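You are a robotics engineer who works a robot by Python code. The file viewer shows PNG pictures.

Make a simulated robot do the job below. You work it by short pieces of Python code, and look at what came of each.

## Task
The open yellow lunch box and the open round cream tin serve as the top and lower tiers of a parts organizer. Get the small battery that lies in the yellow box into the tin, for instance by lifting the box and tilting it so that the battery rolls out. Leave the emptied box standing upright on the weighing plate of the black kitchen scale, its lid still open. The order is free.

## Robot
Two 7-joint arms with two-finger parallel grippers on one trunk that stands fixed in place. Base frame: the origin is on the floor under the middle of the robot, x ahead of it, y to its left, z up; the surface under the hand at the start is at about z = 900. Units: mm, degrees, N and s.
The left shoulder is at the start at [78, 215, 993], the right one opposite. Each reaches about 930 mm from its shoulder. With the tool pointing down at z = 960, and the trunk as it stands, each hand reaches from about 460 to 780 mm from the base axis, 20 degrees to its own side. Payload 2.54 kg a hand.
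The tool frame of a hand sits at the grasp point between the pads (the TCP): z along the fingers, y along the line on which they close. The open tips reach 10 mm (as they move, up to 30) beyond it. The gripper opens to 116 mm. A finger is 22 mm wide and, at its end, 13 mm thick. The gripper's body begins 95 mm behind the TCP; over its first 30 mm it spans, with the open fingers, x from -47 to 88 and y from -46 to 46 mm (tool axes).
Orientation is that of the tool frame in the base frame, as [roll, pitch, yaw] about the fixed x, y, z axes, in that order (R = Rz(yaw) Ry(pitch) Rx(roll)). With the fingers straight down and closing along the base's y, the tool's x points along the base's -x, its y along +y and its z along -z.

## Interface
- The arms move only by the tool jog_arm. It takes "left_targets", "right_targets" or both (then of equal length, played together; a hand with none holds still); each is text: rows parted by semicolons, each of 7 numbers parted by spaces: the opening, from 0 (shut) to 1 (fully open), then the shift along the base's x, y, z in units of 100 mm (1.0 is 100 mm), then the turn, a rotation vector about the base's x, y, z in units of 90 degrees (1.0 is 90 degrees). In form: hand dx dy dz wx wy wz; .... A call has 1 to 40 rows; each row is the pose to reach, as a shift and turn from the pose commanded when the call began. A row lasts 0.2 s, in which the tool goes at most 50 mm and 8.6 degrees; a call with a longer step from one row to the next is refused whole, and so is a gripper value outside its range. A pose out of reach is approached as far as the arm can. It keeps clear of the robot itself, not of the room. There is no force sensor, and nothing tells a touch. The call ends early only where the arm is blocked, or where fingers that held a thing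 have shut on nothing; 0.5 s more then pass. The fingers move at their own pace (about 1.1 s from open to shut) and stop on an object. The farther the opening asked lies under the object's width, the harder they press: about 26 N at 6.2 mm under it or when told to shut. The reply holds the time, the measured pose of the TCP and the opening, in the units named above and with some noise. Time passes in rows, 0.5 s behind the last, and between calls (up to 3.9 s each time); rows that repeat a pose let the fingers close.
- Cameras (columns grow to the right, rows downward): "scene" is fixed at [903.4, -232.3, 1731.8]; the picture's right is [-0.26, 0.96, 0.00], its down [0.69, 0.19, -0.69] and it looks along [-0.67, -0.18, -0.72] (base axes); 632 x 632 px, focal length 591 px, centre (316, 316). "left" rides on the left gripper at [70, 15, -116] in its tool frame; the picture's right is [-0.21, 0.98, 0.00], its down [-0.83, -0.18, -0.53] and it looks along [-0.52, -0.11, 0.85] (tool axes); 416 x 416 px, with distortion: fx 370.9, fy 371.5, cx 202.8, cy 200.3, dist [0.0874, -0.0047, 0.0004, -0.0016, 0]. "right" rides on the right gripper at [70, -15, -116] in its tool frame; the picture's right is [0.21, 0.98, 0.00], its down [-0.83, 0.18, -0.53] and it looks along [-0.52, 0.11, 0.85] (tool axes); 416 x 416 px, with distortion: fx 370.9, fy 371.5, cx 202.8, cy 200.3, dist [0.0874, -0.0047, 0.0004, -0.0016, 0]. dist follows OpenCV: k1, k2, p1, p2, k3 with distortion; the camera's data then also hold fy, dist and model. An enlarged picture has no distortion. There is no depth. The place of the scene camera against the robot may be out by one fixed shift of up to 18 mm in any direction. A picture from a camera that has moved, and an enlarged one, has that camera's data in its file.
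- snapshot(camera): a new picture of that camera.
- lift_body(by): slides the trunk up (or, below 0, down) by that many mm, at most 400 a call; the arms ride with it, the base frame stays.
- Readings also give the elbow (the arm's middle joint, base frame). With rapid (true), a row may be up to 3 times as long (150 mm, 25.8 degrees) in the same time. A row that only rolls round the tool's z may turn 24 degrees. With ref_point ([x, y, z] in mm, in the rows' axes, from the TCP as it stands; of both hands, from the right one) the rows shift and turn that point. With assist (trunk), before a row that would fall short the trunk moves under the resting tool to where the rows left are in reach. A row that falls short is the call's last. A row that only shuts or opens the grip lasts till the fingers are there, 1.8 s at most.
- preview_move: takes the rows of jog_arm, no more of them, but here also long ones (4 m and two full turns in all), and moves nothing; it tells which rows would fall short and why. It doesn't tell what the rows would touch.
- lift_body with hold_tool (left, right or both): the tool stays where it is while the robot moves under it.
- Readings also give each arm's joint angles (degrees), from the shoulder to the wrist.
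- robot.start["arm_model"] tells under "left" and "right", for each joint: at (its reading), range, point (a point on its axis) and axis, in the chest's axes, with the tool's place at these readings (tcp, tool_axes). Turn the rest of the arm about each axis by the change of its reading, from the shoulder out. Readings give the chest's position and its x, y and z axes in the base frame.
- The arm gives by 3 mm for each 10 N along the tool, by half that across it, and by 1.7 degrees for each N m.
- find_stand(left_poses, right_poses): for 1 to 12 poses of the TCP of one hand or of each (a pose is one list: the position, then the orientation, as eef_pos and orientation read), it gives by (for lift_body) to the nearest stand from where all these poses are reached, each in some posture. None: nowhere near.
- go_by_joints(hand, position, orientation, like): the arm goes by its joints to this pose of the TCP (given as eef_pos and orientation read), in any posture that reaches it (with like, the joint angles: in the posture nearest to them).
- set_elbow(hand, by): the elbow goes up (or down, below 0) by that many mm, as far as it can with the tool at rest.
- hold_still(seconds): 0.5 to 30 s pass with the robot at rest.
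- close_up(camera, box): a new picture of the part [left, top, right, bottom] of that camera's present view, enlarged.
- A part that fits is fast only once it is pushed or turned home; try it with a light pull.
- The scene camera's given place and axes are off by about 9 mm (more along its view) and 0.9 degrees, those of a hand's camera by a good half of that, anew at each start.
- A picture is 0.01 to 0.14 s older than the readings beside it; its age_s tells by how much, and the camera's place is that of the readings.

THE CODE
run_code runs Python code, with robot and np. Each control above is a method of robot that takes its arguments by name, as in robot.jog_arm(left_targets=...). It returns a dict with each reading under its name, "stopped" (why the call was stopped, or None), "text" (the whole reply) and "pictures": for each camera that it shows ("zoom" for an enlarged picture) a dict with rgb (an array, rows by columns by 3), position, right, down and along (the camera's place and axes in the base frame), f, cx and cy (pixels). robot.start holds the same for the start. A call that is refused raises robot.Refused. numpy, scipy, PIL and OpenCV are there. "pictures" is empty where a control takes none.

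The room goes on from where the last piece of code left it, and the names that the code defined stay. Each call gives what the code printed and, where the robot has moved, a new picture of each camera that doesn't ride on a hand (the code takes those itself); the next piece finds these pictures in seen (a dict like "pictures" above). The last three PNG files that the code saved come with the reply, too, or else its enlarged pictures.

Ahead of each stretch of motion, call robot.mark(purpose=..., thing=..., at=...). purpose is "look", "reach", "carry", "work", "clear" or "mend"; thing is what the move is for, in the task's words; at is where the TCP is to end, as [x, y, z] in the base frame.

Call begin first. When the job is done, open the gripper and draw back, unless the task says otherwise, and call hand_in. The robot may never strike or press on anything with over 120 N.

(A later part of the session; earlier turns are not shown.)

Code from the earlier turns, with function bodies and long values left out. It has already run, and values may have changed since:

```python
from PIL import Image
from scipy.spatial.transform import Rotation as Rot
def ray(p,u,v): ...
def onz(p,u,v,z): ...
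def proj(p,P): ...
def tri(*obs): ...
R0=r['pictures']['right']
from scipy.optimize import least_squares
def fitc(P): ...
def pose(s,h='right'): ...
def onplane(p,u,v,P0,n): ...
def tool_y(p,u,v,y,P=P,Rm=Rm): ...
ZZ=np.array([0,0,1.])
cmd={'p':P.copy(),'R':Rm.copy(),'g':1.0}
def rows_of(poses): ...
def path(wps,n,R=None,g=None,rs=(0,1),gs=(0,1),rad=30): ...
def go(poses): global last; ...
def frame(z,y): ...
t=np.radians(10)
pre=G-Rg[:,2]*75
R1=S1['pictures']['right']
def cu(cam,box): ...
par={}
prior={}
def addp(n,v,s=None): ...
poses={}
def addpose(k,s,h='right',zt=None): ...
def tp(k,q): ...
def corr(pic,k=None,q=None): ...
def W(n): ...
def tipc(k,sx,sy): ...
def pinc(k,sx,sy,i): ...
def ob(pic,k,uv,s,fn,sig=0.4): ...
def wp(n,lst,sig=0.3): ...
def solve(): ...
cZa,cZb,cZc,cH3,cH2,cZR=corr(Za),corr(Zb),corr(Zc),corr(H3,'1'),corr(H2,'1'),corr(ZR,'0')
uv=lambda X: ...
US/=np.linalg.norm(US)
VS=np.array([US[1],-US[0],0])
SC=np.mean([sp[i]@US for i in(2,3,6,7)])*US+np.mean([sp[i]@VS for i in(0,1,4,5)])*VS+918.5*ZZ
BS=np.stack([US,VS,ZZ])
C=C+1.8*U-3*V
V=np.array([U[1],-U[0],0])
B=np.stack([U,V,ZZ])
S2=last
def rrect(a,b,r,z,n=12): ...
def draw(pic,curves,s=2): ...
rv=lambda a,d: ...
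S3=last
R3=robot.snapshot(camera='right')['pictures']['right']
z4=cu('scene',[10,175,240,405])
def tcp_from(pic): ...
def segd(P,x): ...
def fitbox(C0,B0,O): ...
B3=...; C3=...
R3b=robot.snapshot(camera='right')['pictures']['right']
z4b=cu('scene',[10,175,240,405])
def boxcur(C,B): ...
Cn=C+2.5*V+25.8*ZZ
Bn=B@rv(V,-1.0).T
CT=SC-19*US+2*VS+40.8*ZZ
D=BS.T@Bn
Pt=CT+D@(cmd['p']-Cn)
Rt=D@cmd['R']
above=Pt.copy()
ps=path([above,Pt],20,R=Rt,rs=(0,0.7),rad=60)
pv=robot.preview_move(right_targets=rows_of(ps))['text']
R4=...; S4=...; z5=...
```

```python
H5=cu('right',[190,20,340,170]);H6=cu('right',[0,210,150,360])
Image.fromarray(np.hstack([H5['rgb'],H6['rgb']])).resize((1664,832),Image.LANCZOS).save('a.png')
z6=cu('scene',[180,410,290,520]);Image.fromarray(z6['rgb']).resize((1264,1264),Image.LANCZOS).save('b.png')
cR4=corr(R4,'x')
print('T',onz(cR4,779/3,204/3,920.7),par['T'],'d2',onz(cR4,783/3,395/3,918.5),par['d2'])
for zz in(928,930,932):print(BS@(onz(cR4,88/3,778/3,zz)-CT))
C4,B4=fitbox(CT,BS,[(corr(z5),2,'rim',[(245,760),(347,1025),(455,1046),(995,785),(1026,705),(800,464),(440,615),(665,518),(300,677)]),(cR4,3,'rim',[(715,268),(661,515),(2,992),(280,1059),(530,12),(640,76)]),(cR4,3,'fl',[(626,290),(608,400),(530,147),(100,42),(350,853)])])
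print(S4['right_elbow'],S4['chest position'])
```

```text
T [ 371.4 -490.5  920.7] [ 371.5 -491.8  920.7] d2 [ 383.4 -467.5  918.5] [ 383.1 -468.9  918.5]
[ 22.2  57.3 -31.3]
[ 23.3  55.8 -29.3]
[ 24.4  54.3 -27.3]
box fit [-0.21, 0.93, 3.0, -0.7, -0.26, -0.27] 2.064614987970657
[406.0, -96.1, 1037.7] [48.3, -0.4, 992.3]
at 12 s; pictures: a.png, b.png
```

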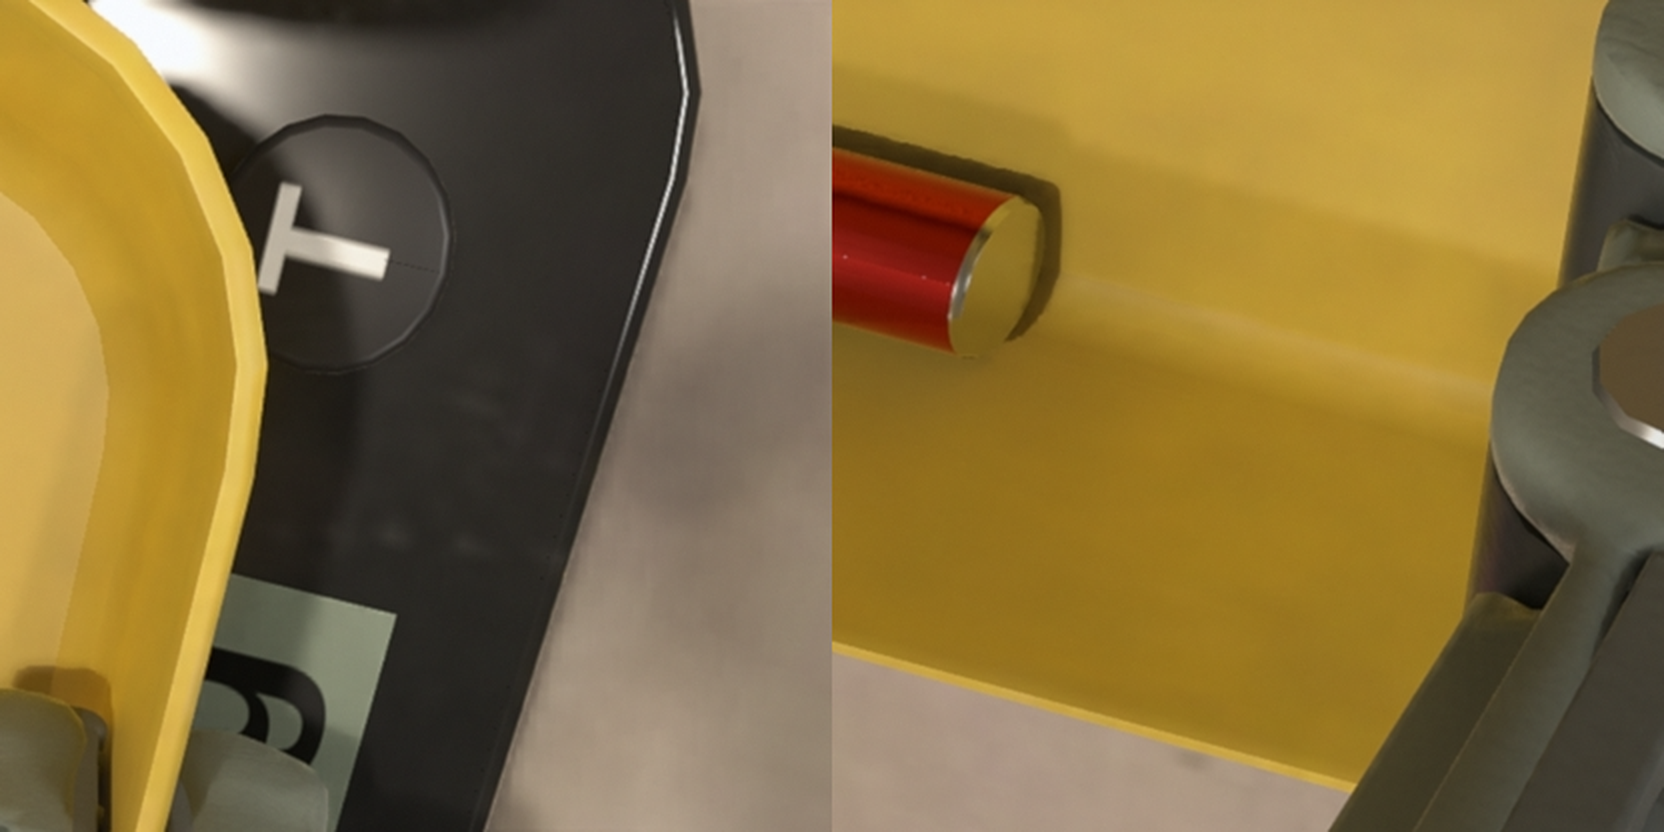

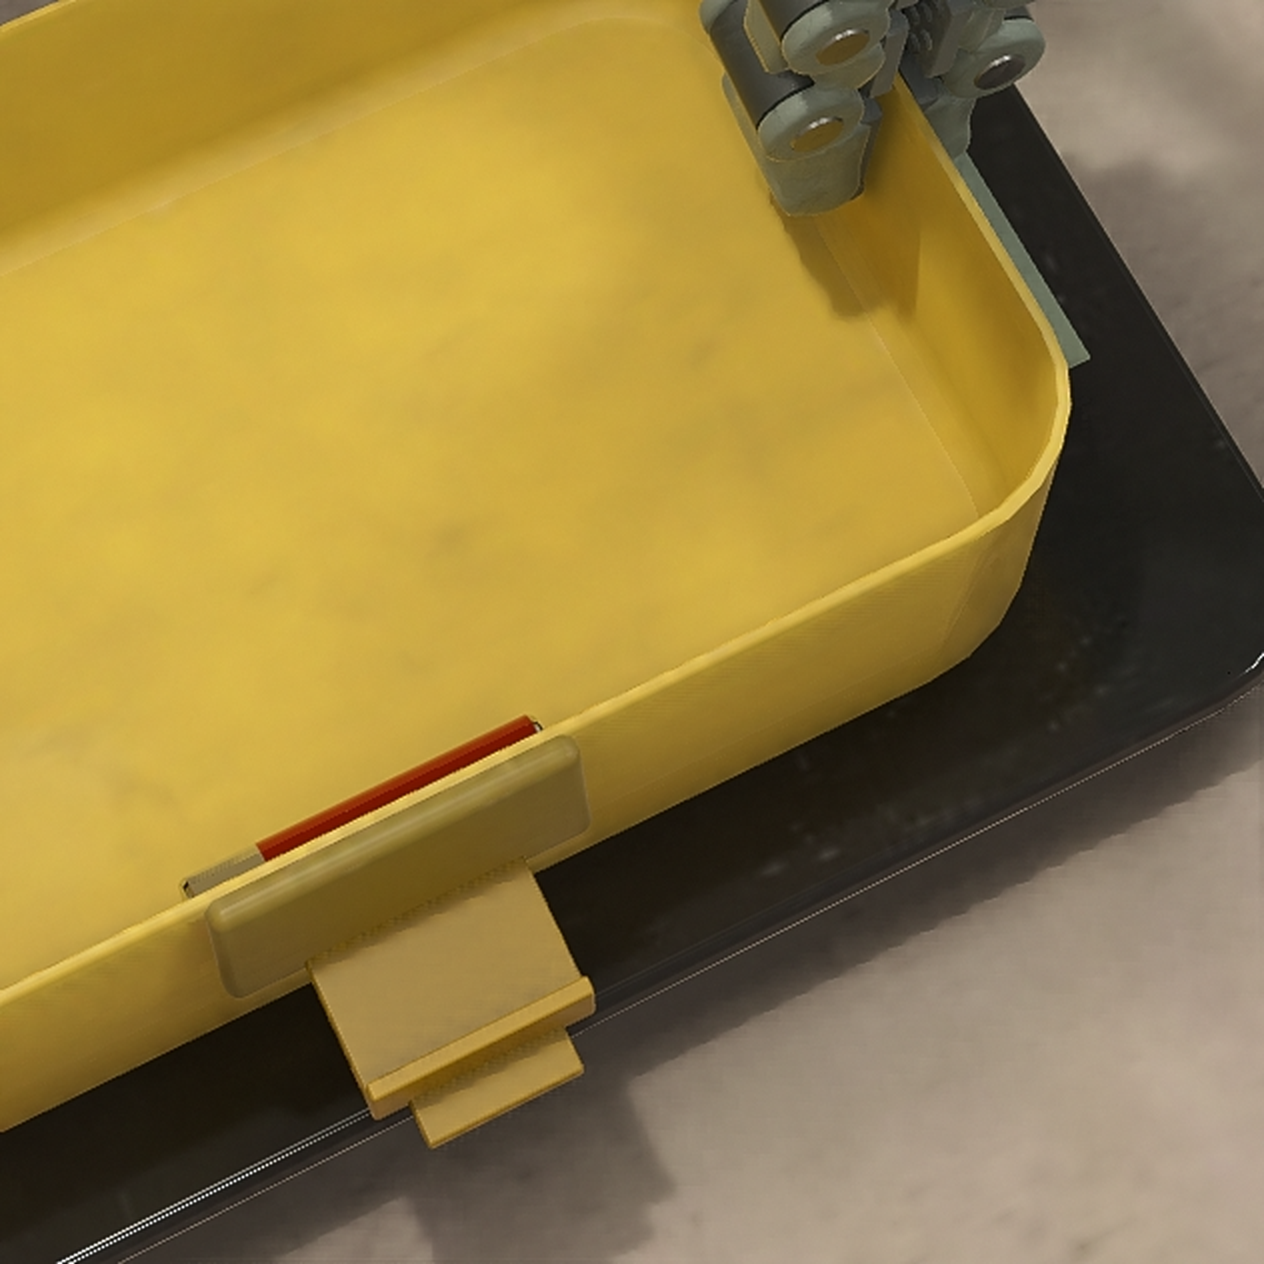

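```python
Rb=frame(-ZZ*np.cos(t)-VS*np.sin(t),US.copy())
tipb=CT-1.5*US+49*VS;tipb[2]=927.5
Gb=tipb-29*Rb[:,2];preb=Gb-36*Rb[:,2]
up=cmd['p']-48*cmd['R'][:,2]
over=Gb-54*Rb[:,2]
pv=robot.preview_move(right_targets=rows_of(path([up,over,preb],10,R=Rb,g=0.6,rs=(0.25,0.9),gs=(0.25,0.9),rad=20)+[(Gb,Rb,0.6)]))['text'];print(pv,Gb)
if 'every row is in reach' in pv:
    robot.mark(purpose='clear',thing='yellow lunch box',at=up.tolist())
    go([(cmd['p'],cmd['R'],0.13)])
    robot.mark(purpose='reach',thing='small battery',at=Gb.tolist())
    go(path([up,over,preb],10,R=Rb,g=0.6,rs=(0.25,0.9),gs=(0.25,0.9),rad=20));S5=last
    R5=robot.snapshot(camera='right')['pictures']['right'];print(tcp_from(R5)[0])
    Image.fromarray(R5['rgb']).resize((1248,1248),Image.LANCZOS).save('b.png')
    z7=cu('scene',[105,335,305,535]);Image.fromarray(z7['rgb']).resize((1264,1264),Image.LANCZOS).save('c.png')
```

```text
every row is in reach [ 527.7 -490.9  956.1]
stopped None t 12.2 pos [ 409.7 -460.4  959.4] err [ 0.7 -0.5 -1.8] rot err [ 0.  -0.1 -0.3] gap 14.9 [96.4, -22.5, 63.0, 109.9, 73.4, 101.1, 43.2]
stopped None t 14.8 pos [ 532.6 -484.2  990.7] err [ 0.5  2.3 -0.8] rot err [0.  0.  0.2] gap 69.1 [108.3, -9.8, 78.8, 70.8, 67.1, 105.3, 66.6]
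[ 532.9 -487.3  991.6]
at 15 s; pictures: scene, b.png, c.png
```

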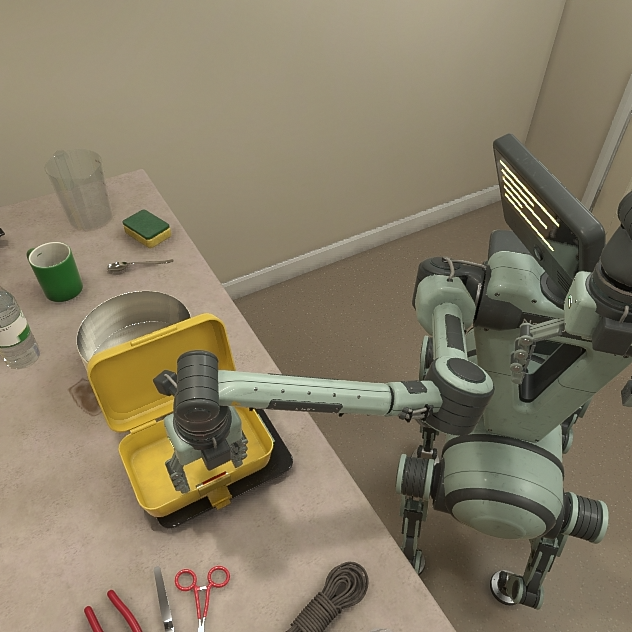

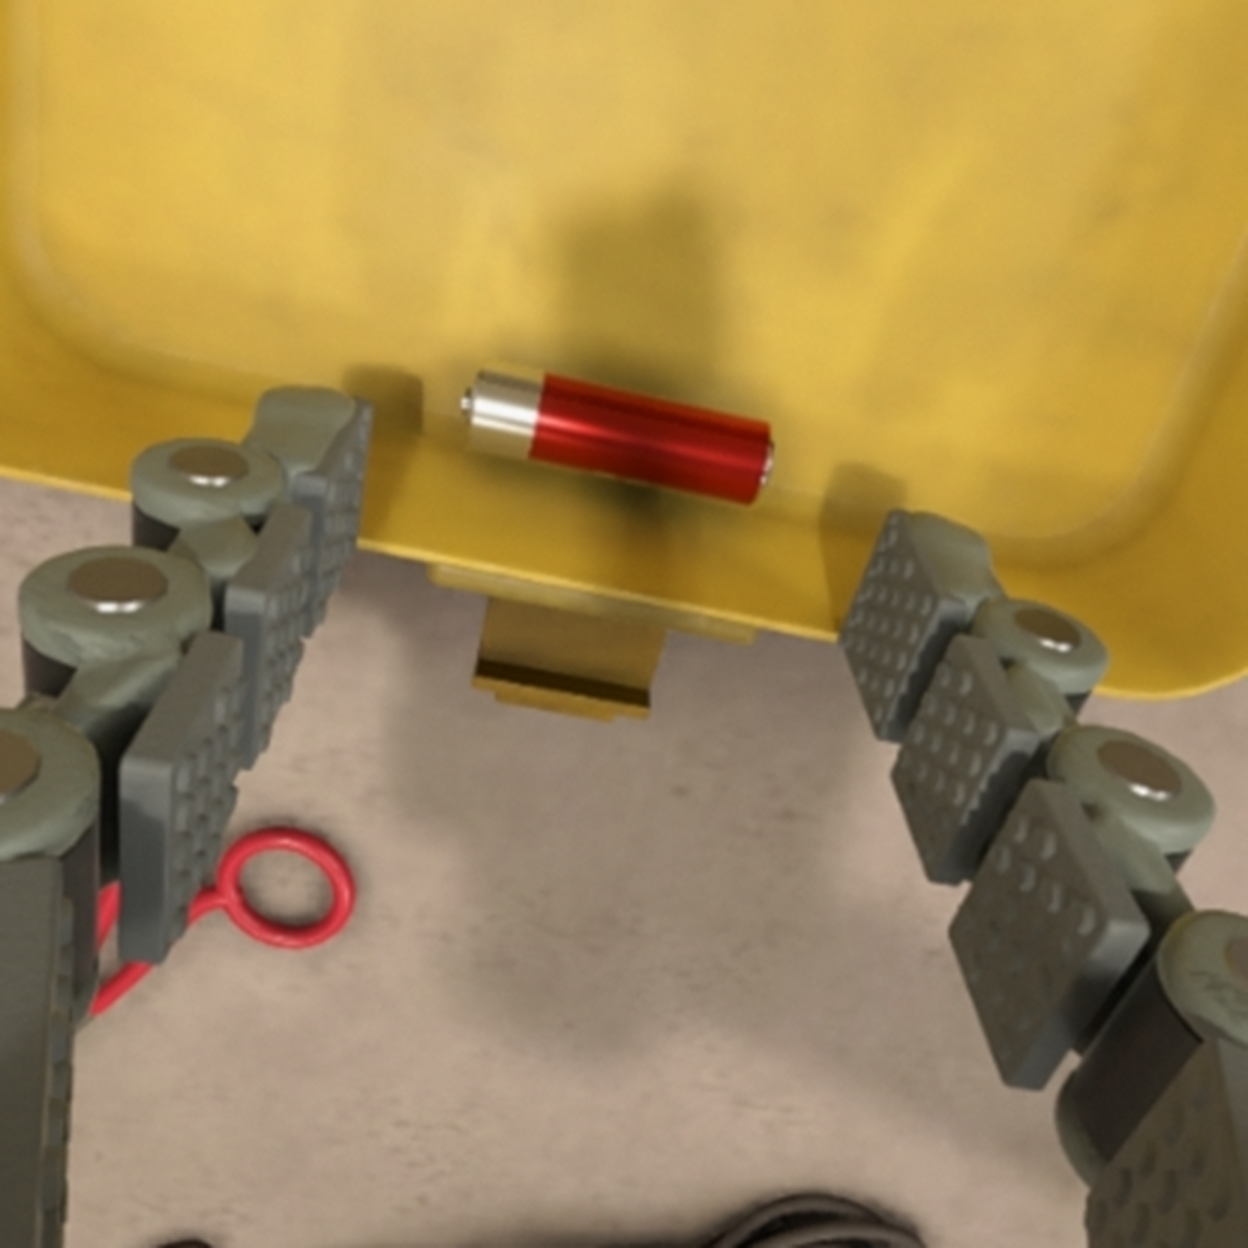

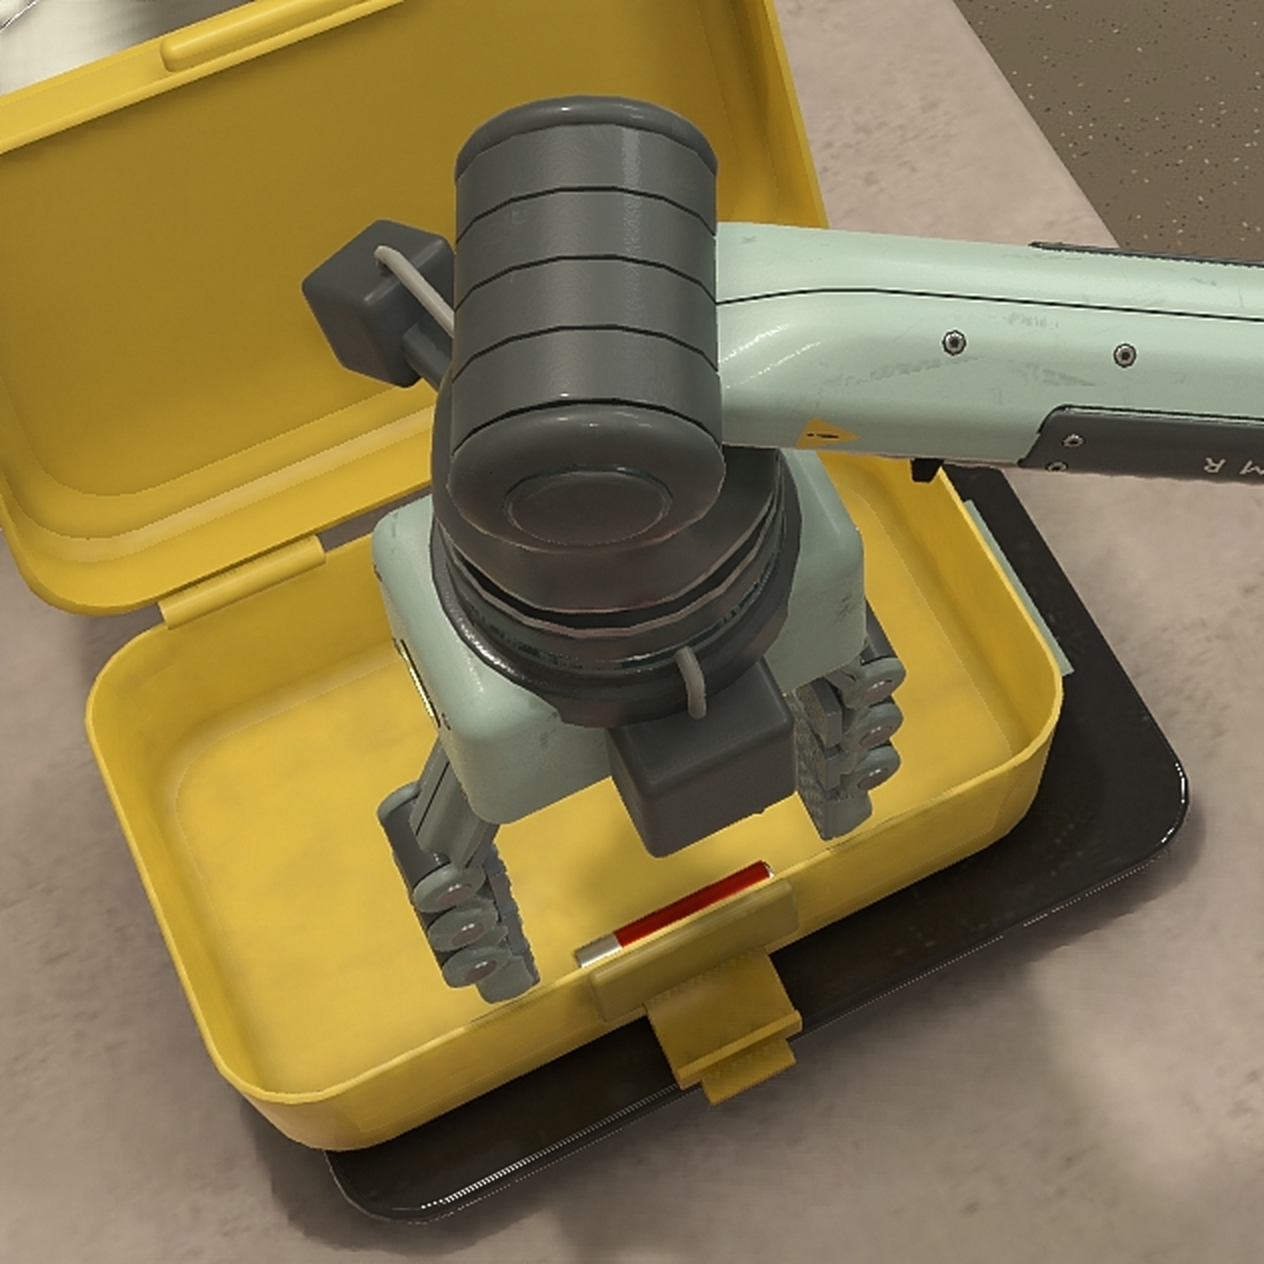

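```python
def tcp_from(pic):
    A=np.stack([pic['right'],pic['down'],pic['along']],1);A0=np.stack([R0['right'],R0['down'],R0['along']],1)
    p1,Rr1,_=poses['0'];D=Rot.from_matrix(A@np.linalg.inv(A0)).as_matrix()
    return pic['position']+D@(p1-R0['position']),D@Rr1
print(tcp_from(R1)[0],pre,tcp_from(R4)[0],Pt,tcp_from(R5)[0],cmd['p'])
H7=cu('right',[100,70,320,290]);Image.fromarray(H7['rgb']).resize((1248,1248),Image.LANCZOS).save('a.png')
z8=cu('scene',[155,415,260,520]);Image.fromarray(z8['rgb']).resize((1264,1264),Image.LANCZOS).save('b.png')
print(tcp_from(H7)[0])
```

```text
[ 266.6 -622.5 1099.4] [ 267.7 -623.4 1099.9] [ 410.  -459.3  962. ] [ 409.  -459.9  961.2] [ 532.6 -486.4  990.4] [ 532.1 -486.5  991.5]
[ 532.6 -486.4  990.4]
at 15 s; pictures: a.png, b.png
```

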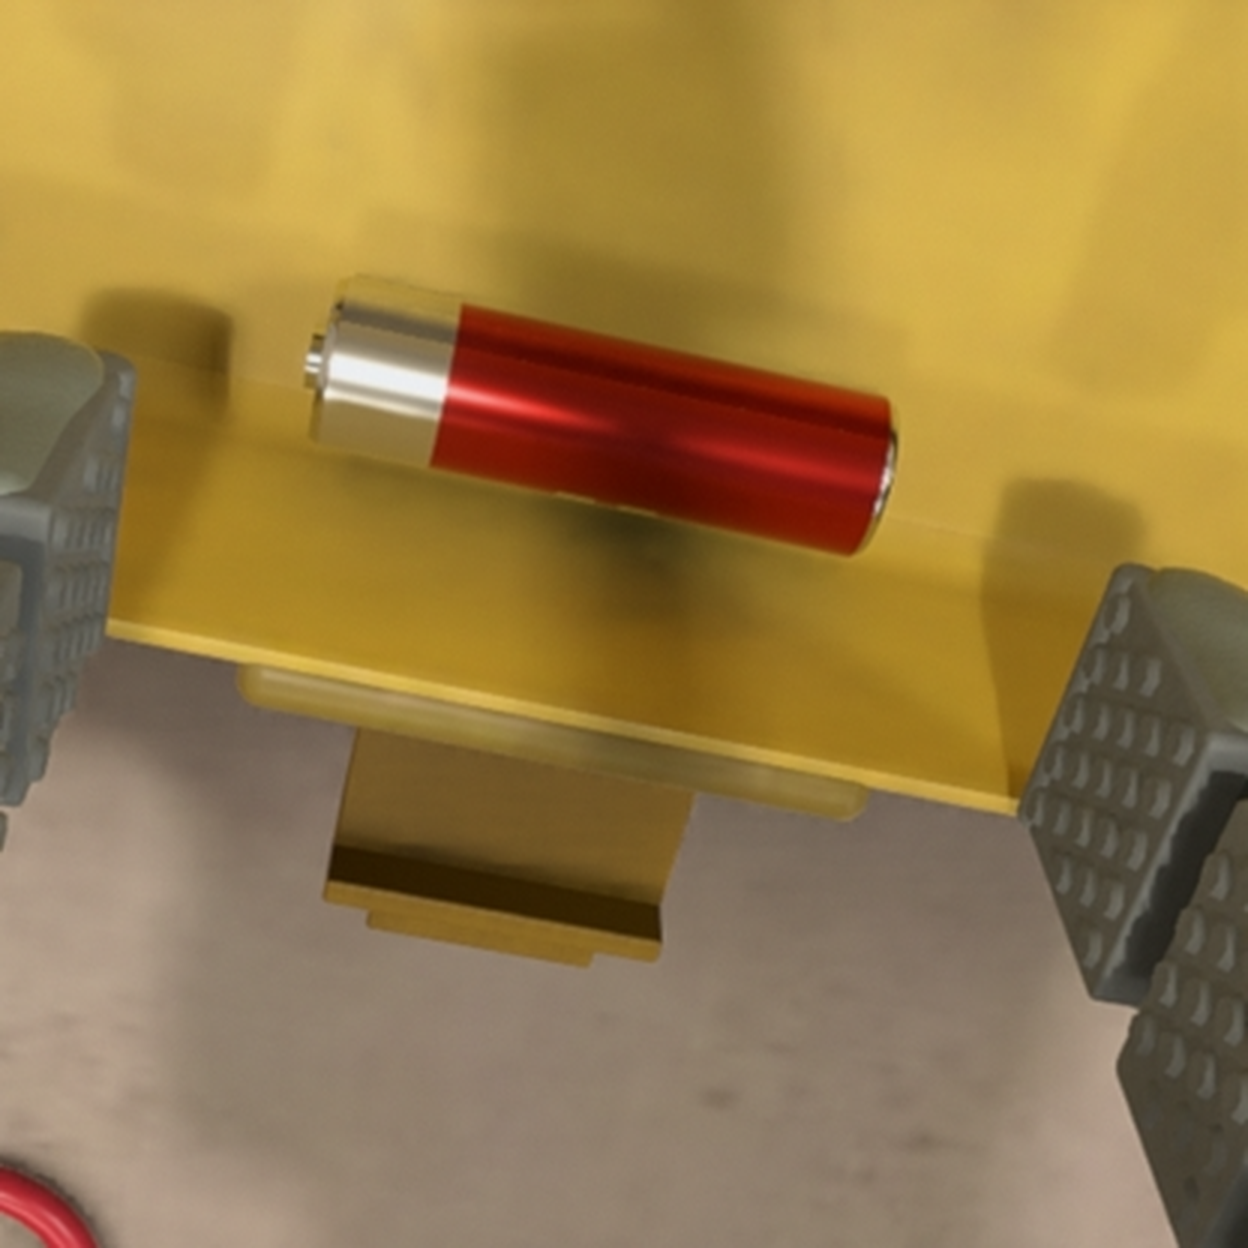

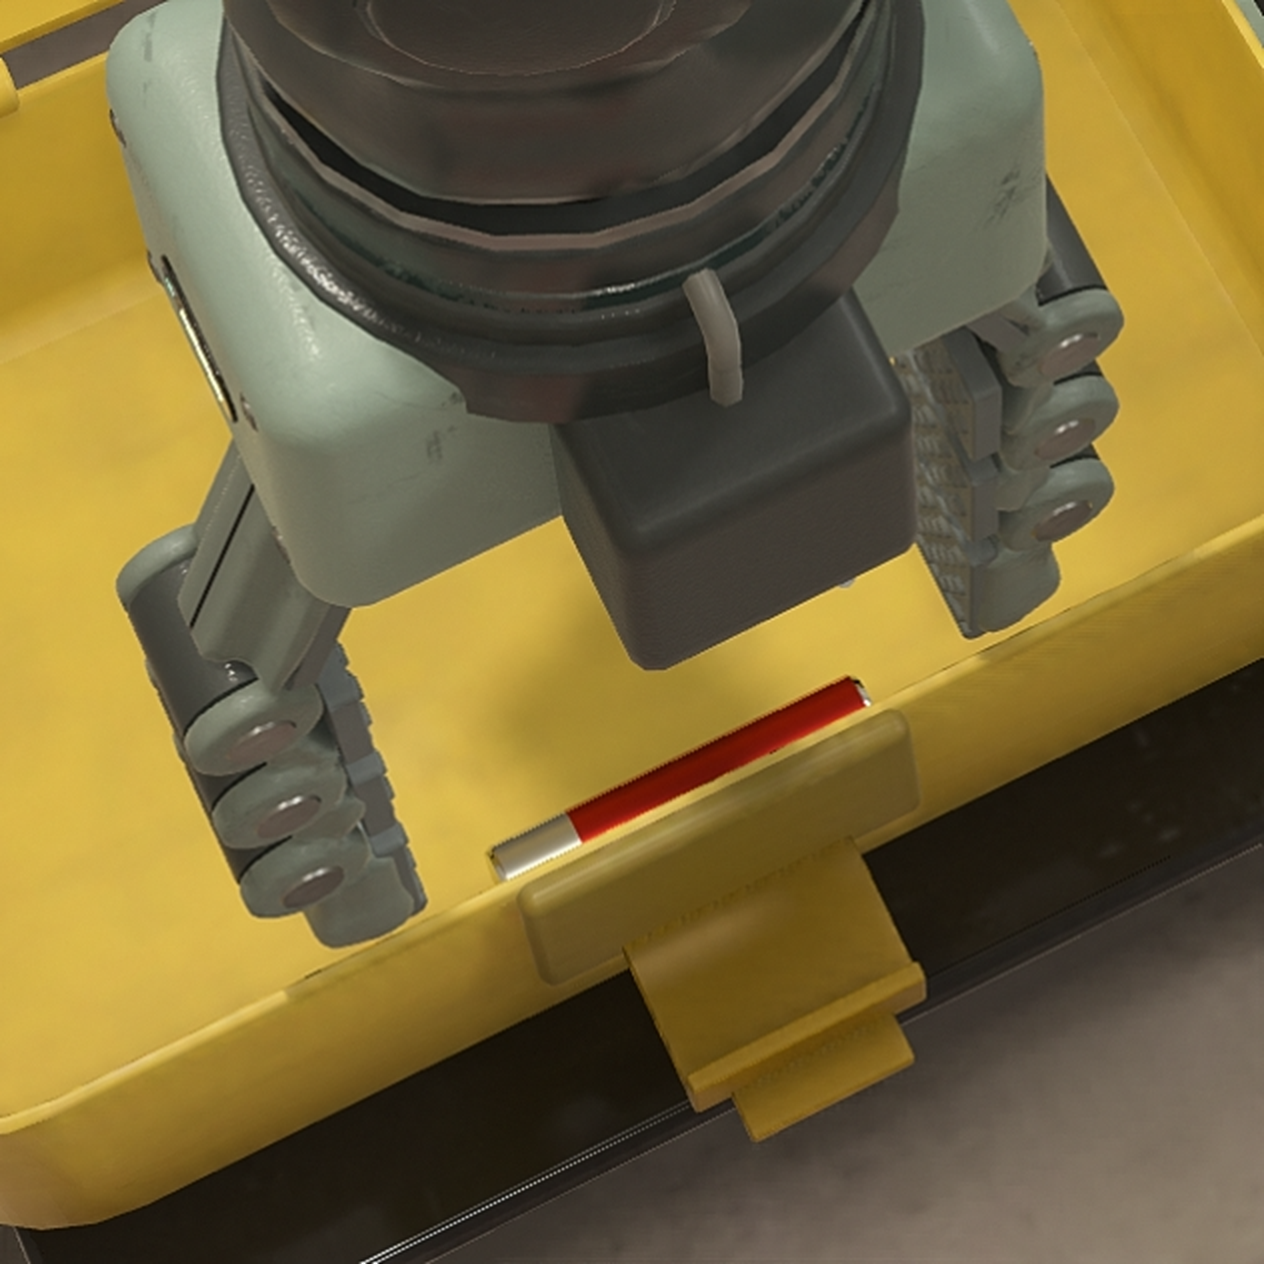

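```python
poses['1']=(*tcp_from(R1),44.2)
def addpose2(k,pic,g,zt,s=3):
    poses[k]=(*tcp_from(pic),g);addp('pose'+k,np.zeros(6),[.8,.8,.8,.15,.15,.15]);addp('zt'+k,[zt],[s])
prior['pose1']=(np.zeros(6),np.array([.8,.8,.8,.15,.15,.15]))
addpose2('4',R4,2.8,29);addpose2('5',R5,69.4,26.5)
ob(H5,'4',(387,265),2,W('T'),.3);ob(H5,'4',(397,614),2,W('d2'),.3)
for i,uv in enumerate([(524,522),(503,644),(470,831)]):ob(R4,'4',np.array(uv)-1,3,pinc('4',1,-1,i))
for i,uv in enumerate([(766,569),(805,699),(864,896)]):ob(R4,'4',np.array(uv)-1,3,pinc('4',1,1,i))
ob(z6,None,(818,134),2,pinc('4',-1,-1,0));ob(z6,None,(842,46),2,pinc('4',-1,-1,1));ob(z6,None,(998,70),2,pinc('4',-1,1,0))
for i,uv in enumerate([(313,888),(290,817),(264,742)]):ob(z8,None,uv,2,pinc('5',-1,-1,i))
for i,uv in enumerate([(1064,520),(1067,439),(1070,354)]):ob(z8,None,uv,2,pinc('5',-1,1,i))
ob(z8,None,(427,908),2,tipc('5',-1,-1),.6);ob(z8,None,(964,637),2,tipc('5',-1,1),.6)
ob(H7,'5',(137,362),3,tipc('5',1,-1));ob(H7,'5',(1118,563),3,tipc('5',1,1));ob(H7,'5',(1017,817),3,tipc('5',-1,1))
for i,uv in enumerate([(208,464),(118,584)]):ob(R5,'5',np.array(uv)-1,3,pinc('5',1,-1,i))
for i,uv in enumerate([(1045,628),(1138,769)]):ob(R5,'5',np.array(uv)-1,3,pinc('5',1,1,i))
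ob(R5,'5',(286,887),3,W('ring2'),1)
wp('la',[(z8,None,(693,1092),2),(H7,'5',(323,900),3)],.6)
wp('lb',[(z8,None,(925,975),2),(H7,'5',(659,962),3)],.6)
s=solve()
P5,Rr5,_=tp('5',par);cH7=corr(H7,'5');c8=corr(z8)
def raydist(pic,u,v,A,d):
    o,e=ray(pic,u,v);n=np.cross(e,d);return abs((A-o)@n)/np.linalg.norm(n)
def fb(x):
    A=CT+x[0]*VS+x[1]*ZZ;d=US+x[2]*VS
    return [raydist(cH7,u/3,v/3,A,d)-x[3] for u,v in[(463,304),(882,396),(430,466),(848,555)]]+[raydist(c8,u/2,v/2,A,d)-x[3] for u,v in[(567,812),(850,677)]]
x=least_squares(fb,[55,-29,0,7.1]).x;print('battery v,z,yaw,r',np.round(x,3).tolist());zb=CT[2]+x[1]
e1=onz(cH7,307/3,360/3,zb);e2=onz(cH7,880/3,478/3,zb);bat=(e1+e2)/2
print(BS@(e1-CT),BS@(e2-CT),np.linalg.norm(e1-e2),'in tool',Rr5.T@(e1-P5),Rr5.T@(e2-P5))
def fr(x):
    A=CT+x[0]*VS+x[1]*ZZ;d=US+x[2]*VS
    return [raydist(cH7,u/3,v/3,A,d) for u,v in[(120,638),(1000,811)]]+[raydist(c8,u/2,v/2,A,d) for u,v in[(100,1091),(1200,554)]]
y=least_squares(fr,[69,2,0]).x;print('outer rim',y,Rr5.T@(CT+y[0]*VS+y[1]*ZZ-P5))
print('floor edge',[BS@(onz(cH7,u/3,v/3,zb-x[3])-CT) for u,v in[(240,378),(960,530)]])
```

```text
rms 0.6703219332061502 max 3.2552236036268742
sc [-0.92, -2.7, -7.49, 0.01, 0.3, -0.28] [2.1 2.3 1.3 0.2 0.1 0.1]
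rc [-2.6, -5.37, 5.31, -0.01, 0.29, -0.18] [0.3 0.6 0.8 0.1 0.1 0.1]
pose0 [-0.04, -0.02, 0.17, -0.01, -0.05, -0.02] [0.4 0.4 0.4 0.1 0.1 0.1]
zt0 [9.71] [0.7]
poseL [0.11, 0.01, -0.1, 0.03, 0.0, 0.01] [0.4 0.4 0.4 0.1 0.1 0.1]
ztL [10.33] [0.7]
pose1 [0.0, 0.22, -0.17, 0.08, 0.02, 0.08] [0.5 0.6 0.6 0.1 0.1 0.1]
zt1 [29.65] [0.8]
pad [11.22, 0.67, 0.49] [0.2 0.5 0.2]
pin [12.53, 13.07, 27.61, 51.76, 76.01] [0.3 0.1 0.7 0.7 0.7]
d1 [400.32, -485.45, 916.86] [0.6 0.6 1.3]
d2 [383.39, -468.24, 916.78] [0.6 0.6 1.3]
d3 [425.74, -425.73, 916.87] [0.6 0.6 1.3]
d4 [442.96, -442.72, 916.8] [0.6 0.6 1.3]
T [371.63, -491.23, 918.97] [0.6 0.6 1.3]
H [550.06, -563.58, 916.83] [0.8 0.9 1.3]
latch [391.65, -633.27, 1003.34] [1.3 1.4 2.4]
batend [308.47, -688.8, 993.78] [0.8 0.9 1.5]
ring1 [659.06, -479.37, 900.45] [1.4 1.4 2.4]
ring2 [642.66, -438.06, 901.49] [1.2 1.1 2. ]
pose4 [0.17, -1.26, -0.08, 0.0, -0.0, 0.01] [0.5 0.6 0.7 0.1 0.1 0.1]
zt4 [27.71] [0.9]
pose5 [-0.57, 0.67, -0.03, -0.02, 0.01, 0.05] [0.6 0.6 0.7 0.1 0.1 0.1]
zt5 [26.65] [0.8]
la [566.61, -472.27, 943.78] [0.8 0.8 1.5]
lb [545.3, -451.08, 943.9] [0.8 0.8 1.5]
battery v,z,yaw,r [52.007, -32.826, 0.006, 7.164]
[-26.1  52.3 -32.8] [ 25.7  52.  -32.8] 51.78706314343758 in tool [ -2.7 -25.3  64.3] [-2.7 26.5 64.5]
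outer rim [68.4 -0.1  0. ] [-13.    0.8  29.4]
floor edge [array([-32. ,  56.9, -40. ]), array([ 36.2,  56.9, -40. ])]
at 15 s; pictures: none, as the robot has not moved
```

```python
off=P5-cmd['p'];t3=np.radians(3)
Rb=frame(-ZZ*np.cos(t3)-VS*np.sin(t3),US.copy())
tipb=CT-0.2*US+47.5*VS;tipb[2]=922.0
Gb=tipb-29.2*Rb[:,2]-off;print(off,Gb)
robot.mark(purpose='reach',thing='small battery',at=Gb.tolist())
go(path([Gb],5,R=Rb,g=0.55,rs=(0,0.5))+[(Gb,Rb,0.38)]);S6=last
H8=cu('right',[90,70,330,310]);Image.fromarray(H8['rgb']).resize((1248,1248),Image.LANCZOS).save('a.png')
print(tcp_from(H8)[0]-cmd['p'])
z9=cu('scene',[60,270,320,530]);Image.fromarray(z9['rgb']).resize((1264,1264),Image.LANCZOS).save('b.png')
```

```text
[-0.1  0.8 -1.2] [ 523.4 -494.4  952.3]
stopped None t 17.3 pos [ 523.5 -493.9  951.9] err [ 0.1  0.5 -0.4] rot err [-0.2 -0.1  0. ] gap 49.5 [107.5, -9.3, 82.1, 78.0, 72.1, 102.2, 62.3]
[ 0.1  0.6 -1.1]
at 17 s; pictures: scene, a.png, b.png
```

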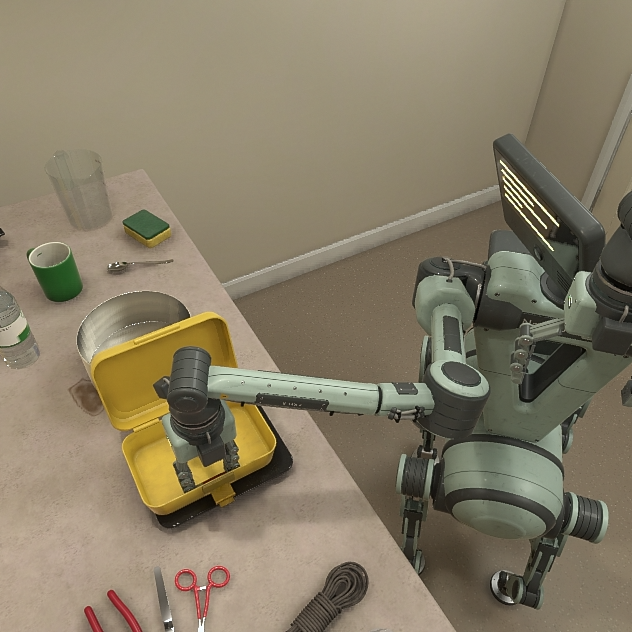

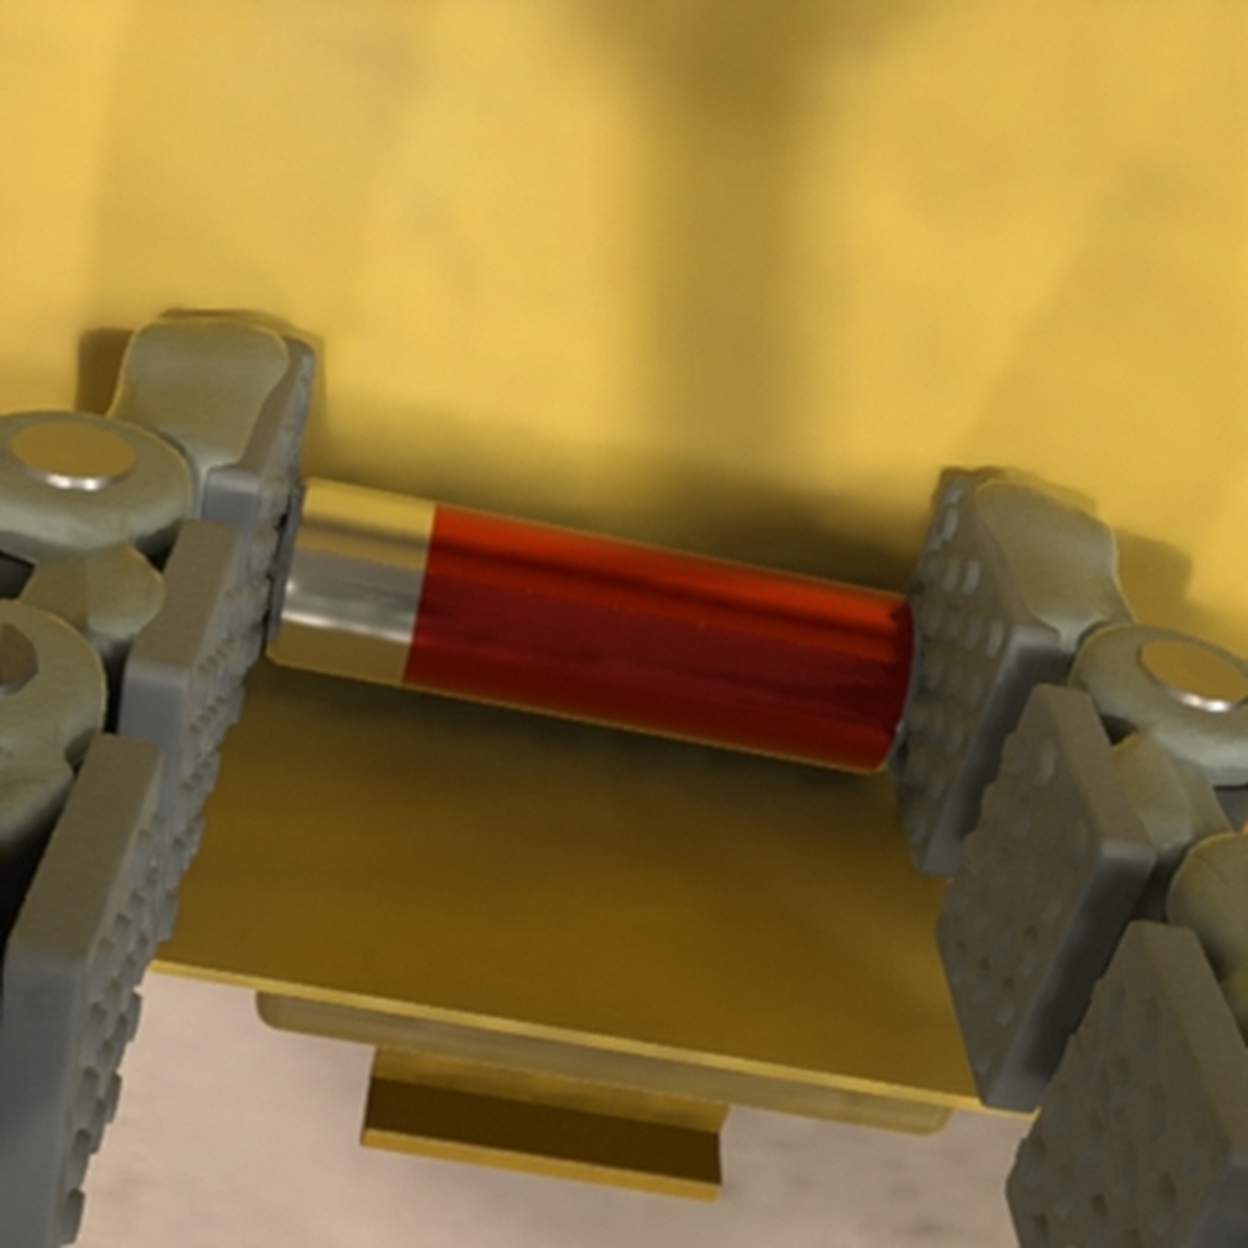

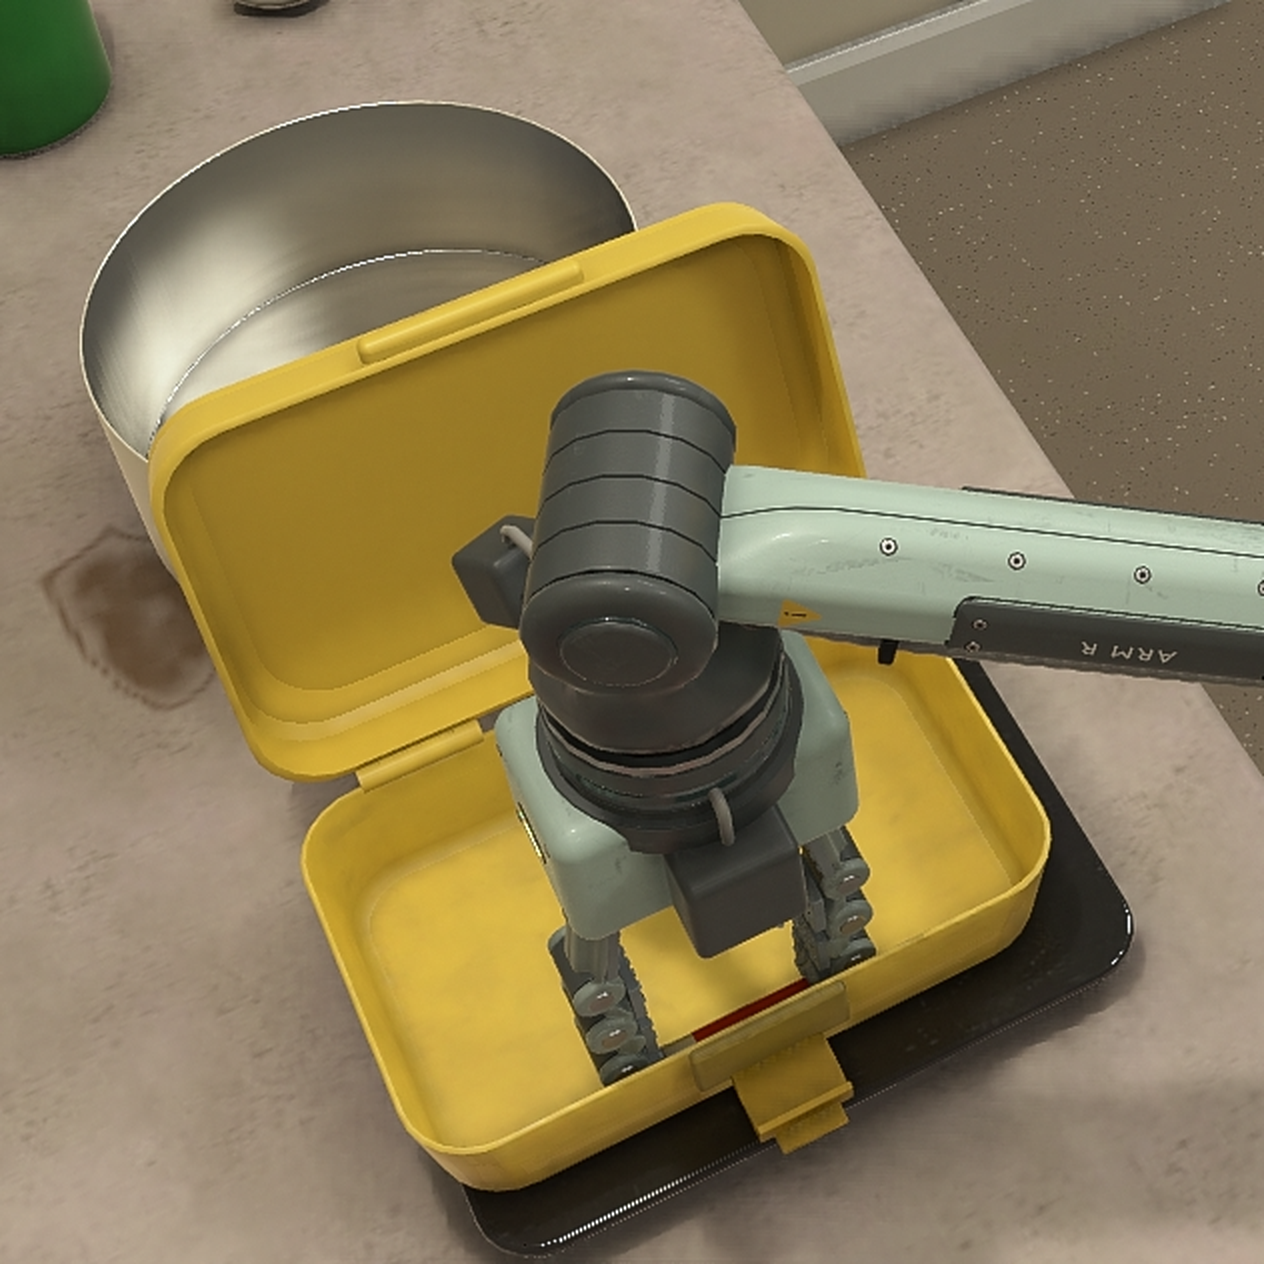

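```python
cZb=corr(Zb);zp=par['d1'][2]
sp=[onz(cZb,u/2,v/2,zp) for u,v in[(150,457),(840,153),(940,183),(1178,570),(1150,657),(380,1040),(297,1017),(102,540)]]
print([BS@(p-SC) for p in sp]);btn=onz(corr(H5,'4'),335/2,245/2,zp+2.2);print('button',BS@(btn-SC),np.linalg.norm(btn-onz(corr(H5,'4'),453/2,240/2,zp+2.2)))
c7=corr(z7);c9=corr(z9)
print('before',[BS@(onz(c7,u/2,v/2,959)-SC) for u,v in[(86,730),(218,1060),(350,1087),(1015,770),(1062,668),(328,556)]])
print('now',[BS@(onz(c9,u/2,v/2,959)-SC) for u,v in[(302,868),(403,1122),(503,1147),(1015,895),(1047,815),(485,732)]])
trim=[(80,360),(100,270),(180,180),(280,124),(400,100),(520,114),(600,165),(636,228),(110,432)]
for zz in(982,985):print('tin rim',zz,fitc(np.array([onz(c9,u/2,v/2,zz) for u,v in trim])))
tfl=[(160,420),(200,355),(280,294),(380,258),(460,250),(530,260)]
for zz in(900,903,906):print('tin floor',zz,fitc(np.array([onz(c9,u/2,v/2,zz) for u,v in tfl])))
R6=robot.snapshot(camera='right')['pictures']['right'];Image.fromarray(R6['rgb']).resize((1248,1248),Image.LANCZOS).save('a.png')
z10=cu('scene',[200,380,305,485]);Image.fromarray(z10['rgb']).resize((1264,1264),Image.LANCZOS).save('b.png')
```

```text
[array([-92. , -83.1,  -1.6]), array([ 91.2, -83. ,  -1.6]), array([109.4, -61.7,  -1.6]), array([108.9,  67.5,  -1.6]), array([92.4, 84.4, -1.6]), array([-95.4,  83. ,  -1.6]), array([-109.2,   69.2,   -1.6]), array([-109.1,  -66.6,   -1.6])]
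button [ 86.2 -54.6   0.6] 8.544541307877205
before [array([-124. ,  -47. ,   40.5]), array([-123.6,   49.4,   40.5]), array([-100.4,   70.1,   40.5]), array([62.6, 72.1, 40.5]), array([84.9, 52.8, 40.5]), array([-57.6, -65.5,  40.5])]
now [array([-118.4,  -47.7,   40.5]), array([-118.5,   49. ,   40.5]), array([-96.1,  70.7,  40.5]), array([68.8, 70.3, 40.5]), array([90.5, 49.8, 40.5]), array([-52.3, -67.5,  40.5])]
tin rim 982 (array([ 315.8, -714.2,   98. ]), np.float64(1.095310456487752))
tin rim 985 (array([ 318.1, -712.3,   97.6]), np.float64(1.0909701068945026))
tin floor 900 (array([-480867.6, -555360.7,  734202.7]), np.float64(19.32977390557062))
tin floor 903 (array([-439213. , -507347.6,  670641.8]), np.float64(19.260819935938343))
tin floor 906 (array([-629560. , -726760.9,  961117.2]), np.float64(19.190813955152407))
at 17 s; pictures: a.png, b.png
```

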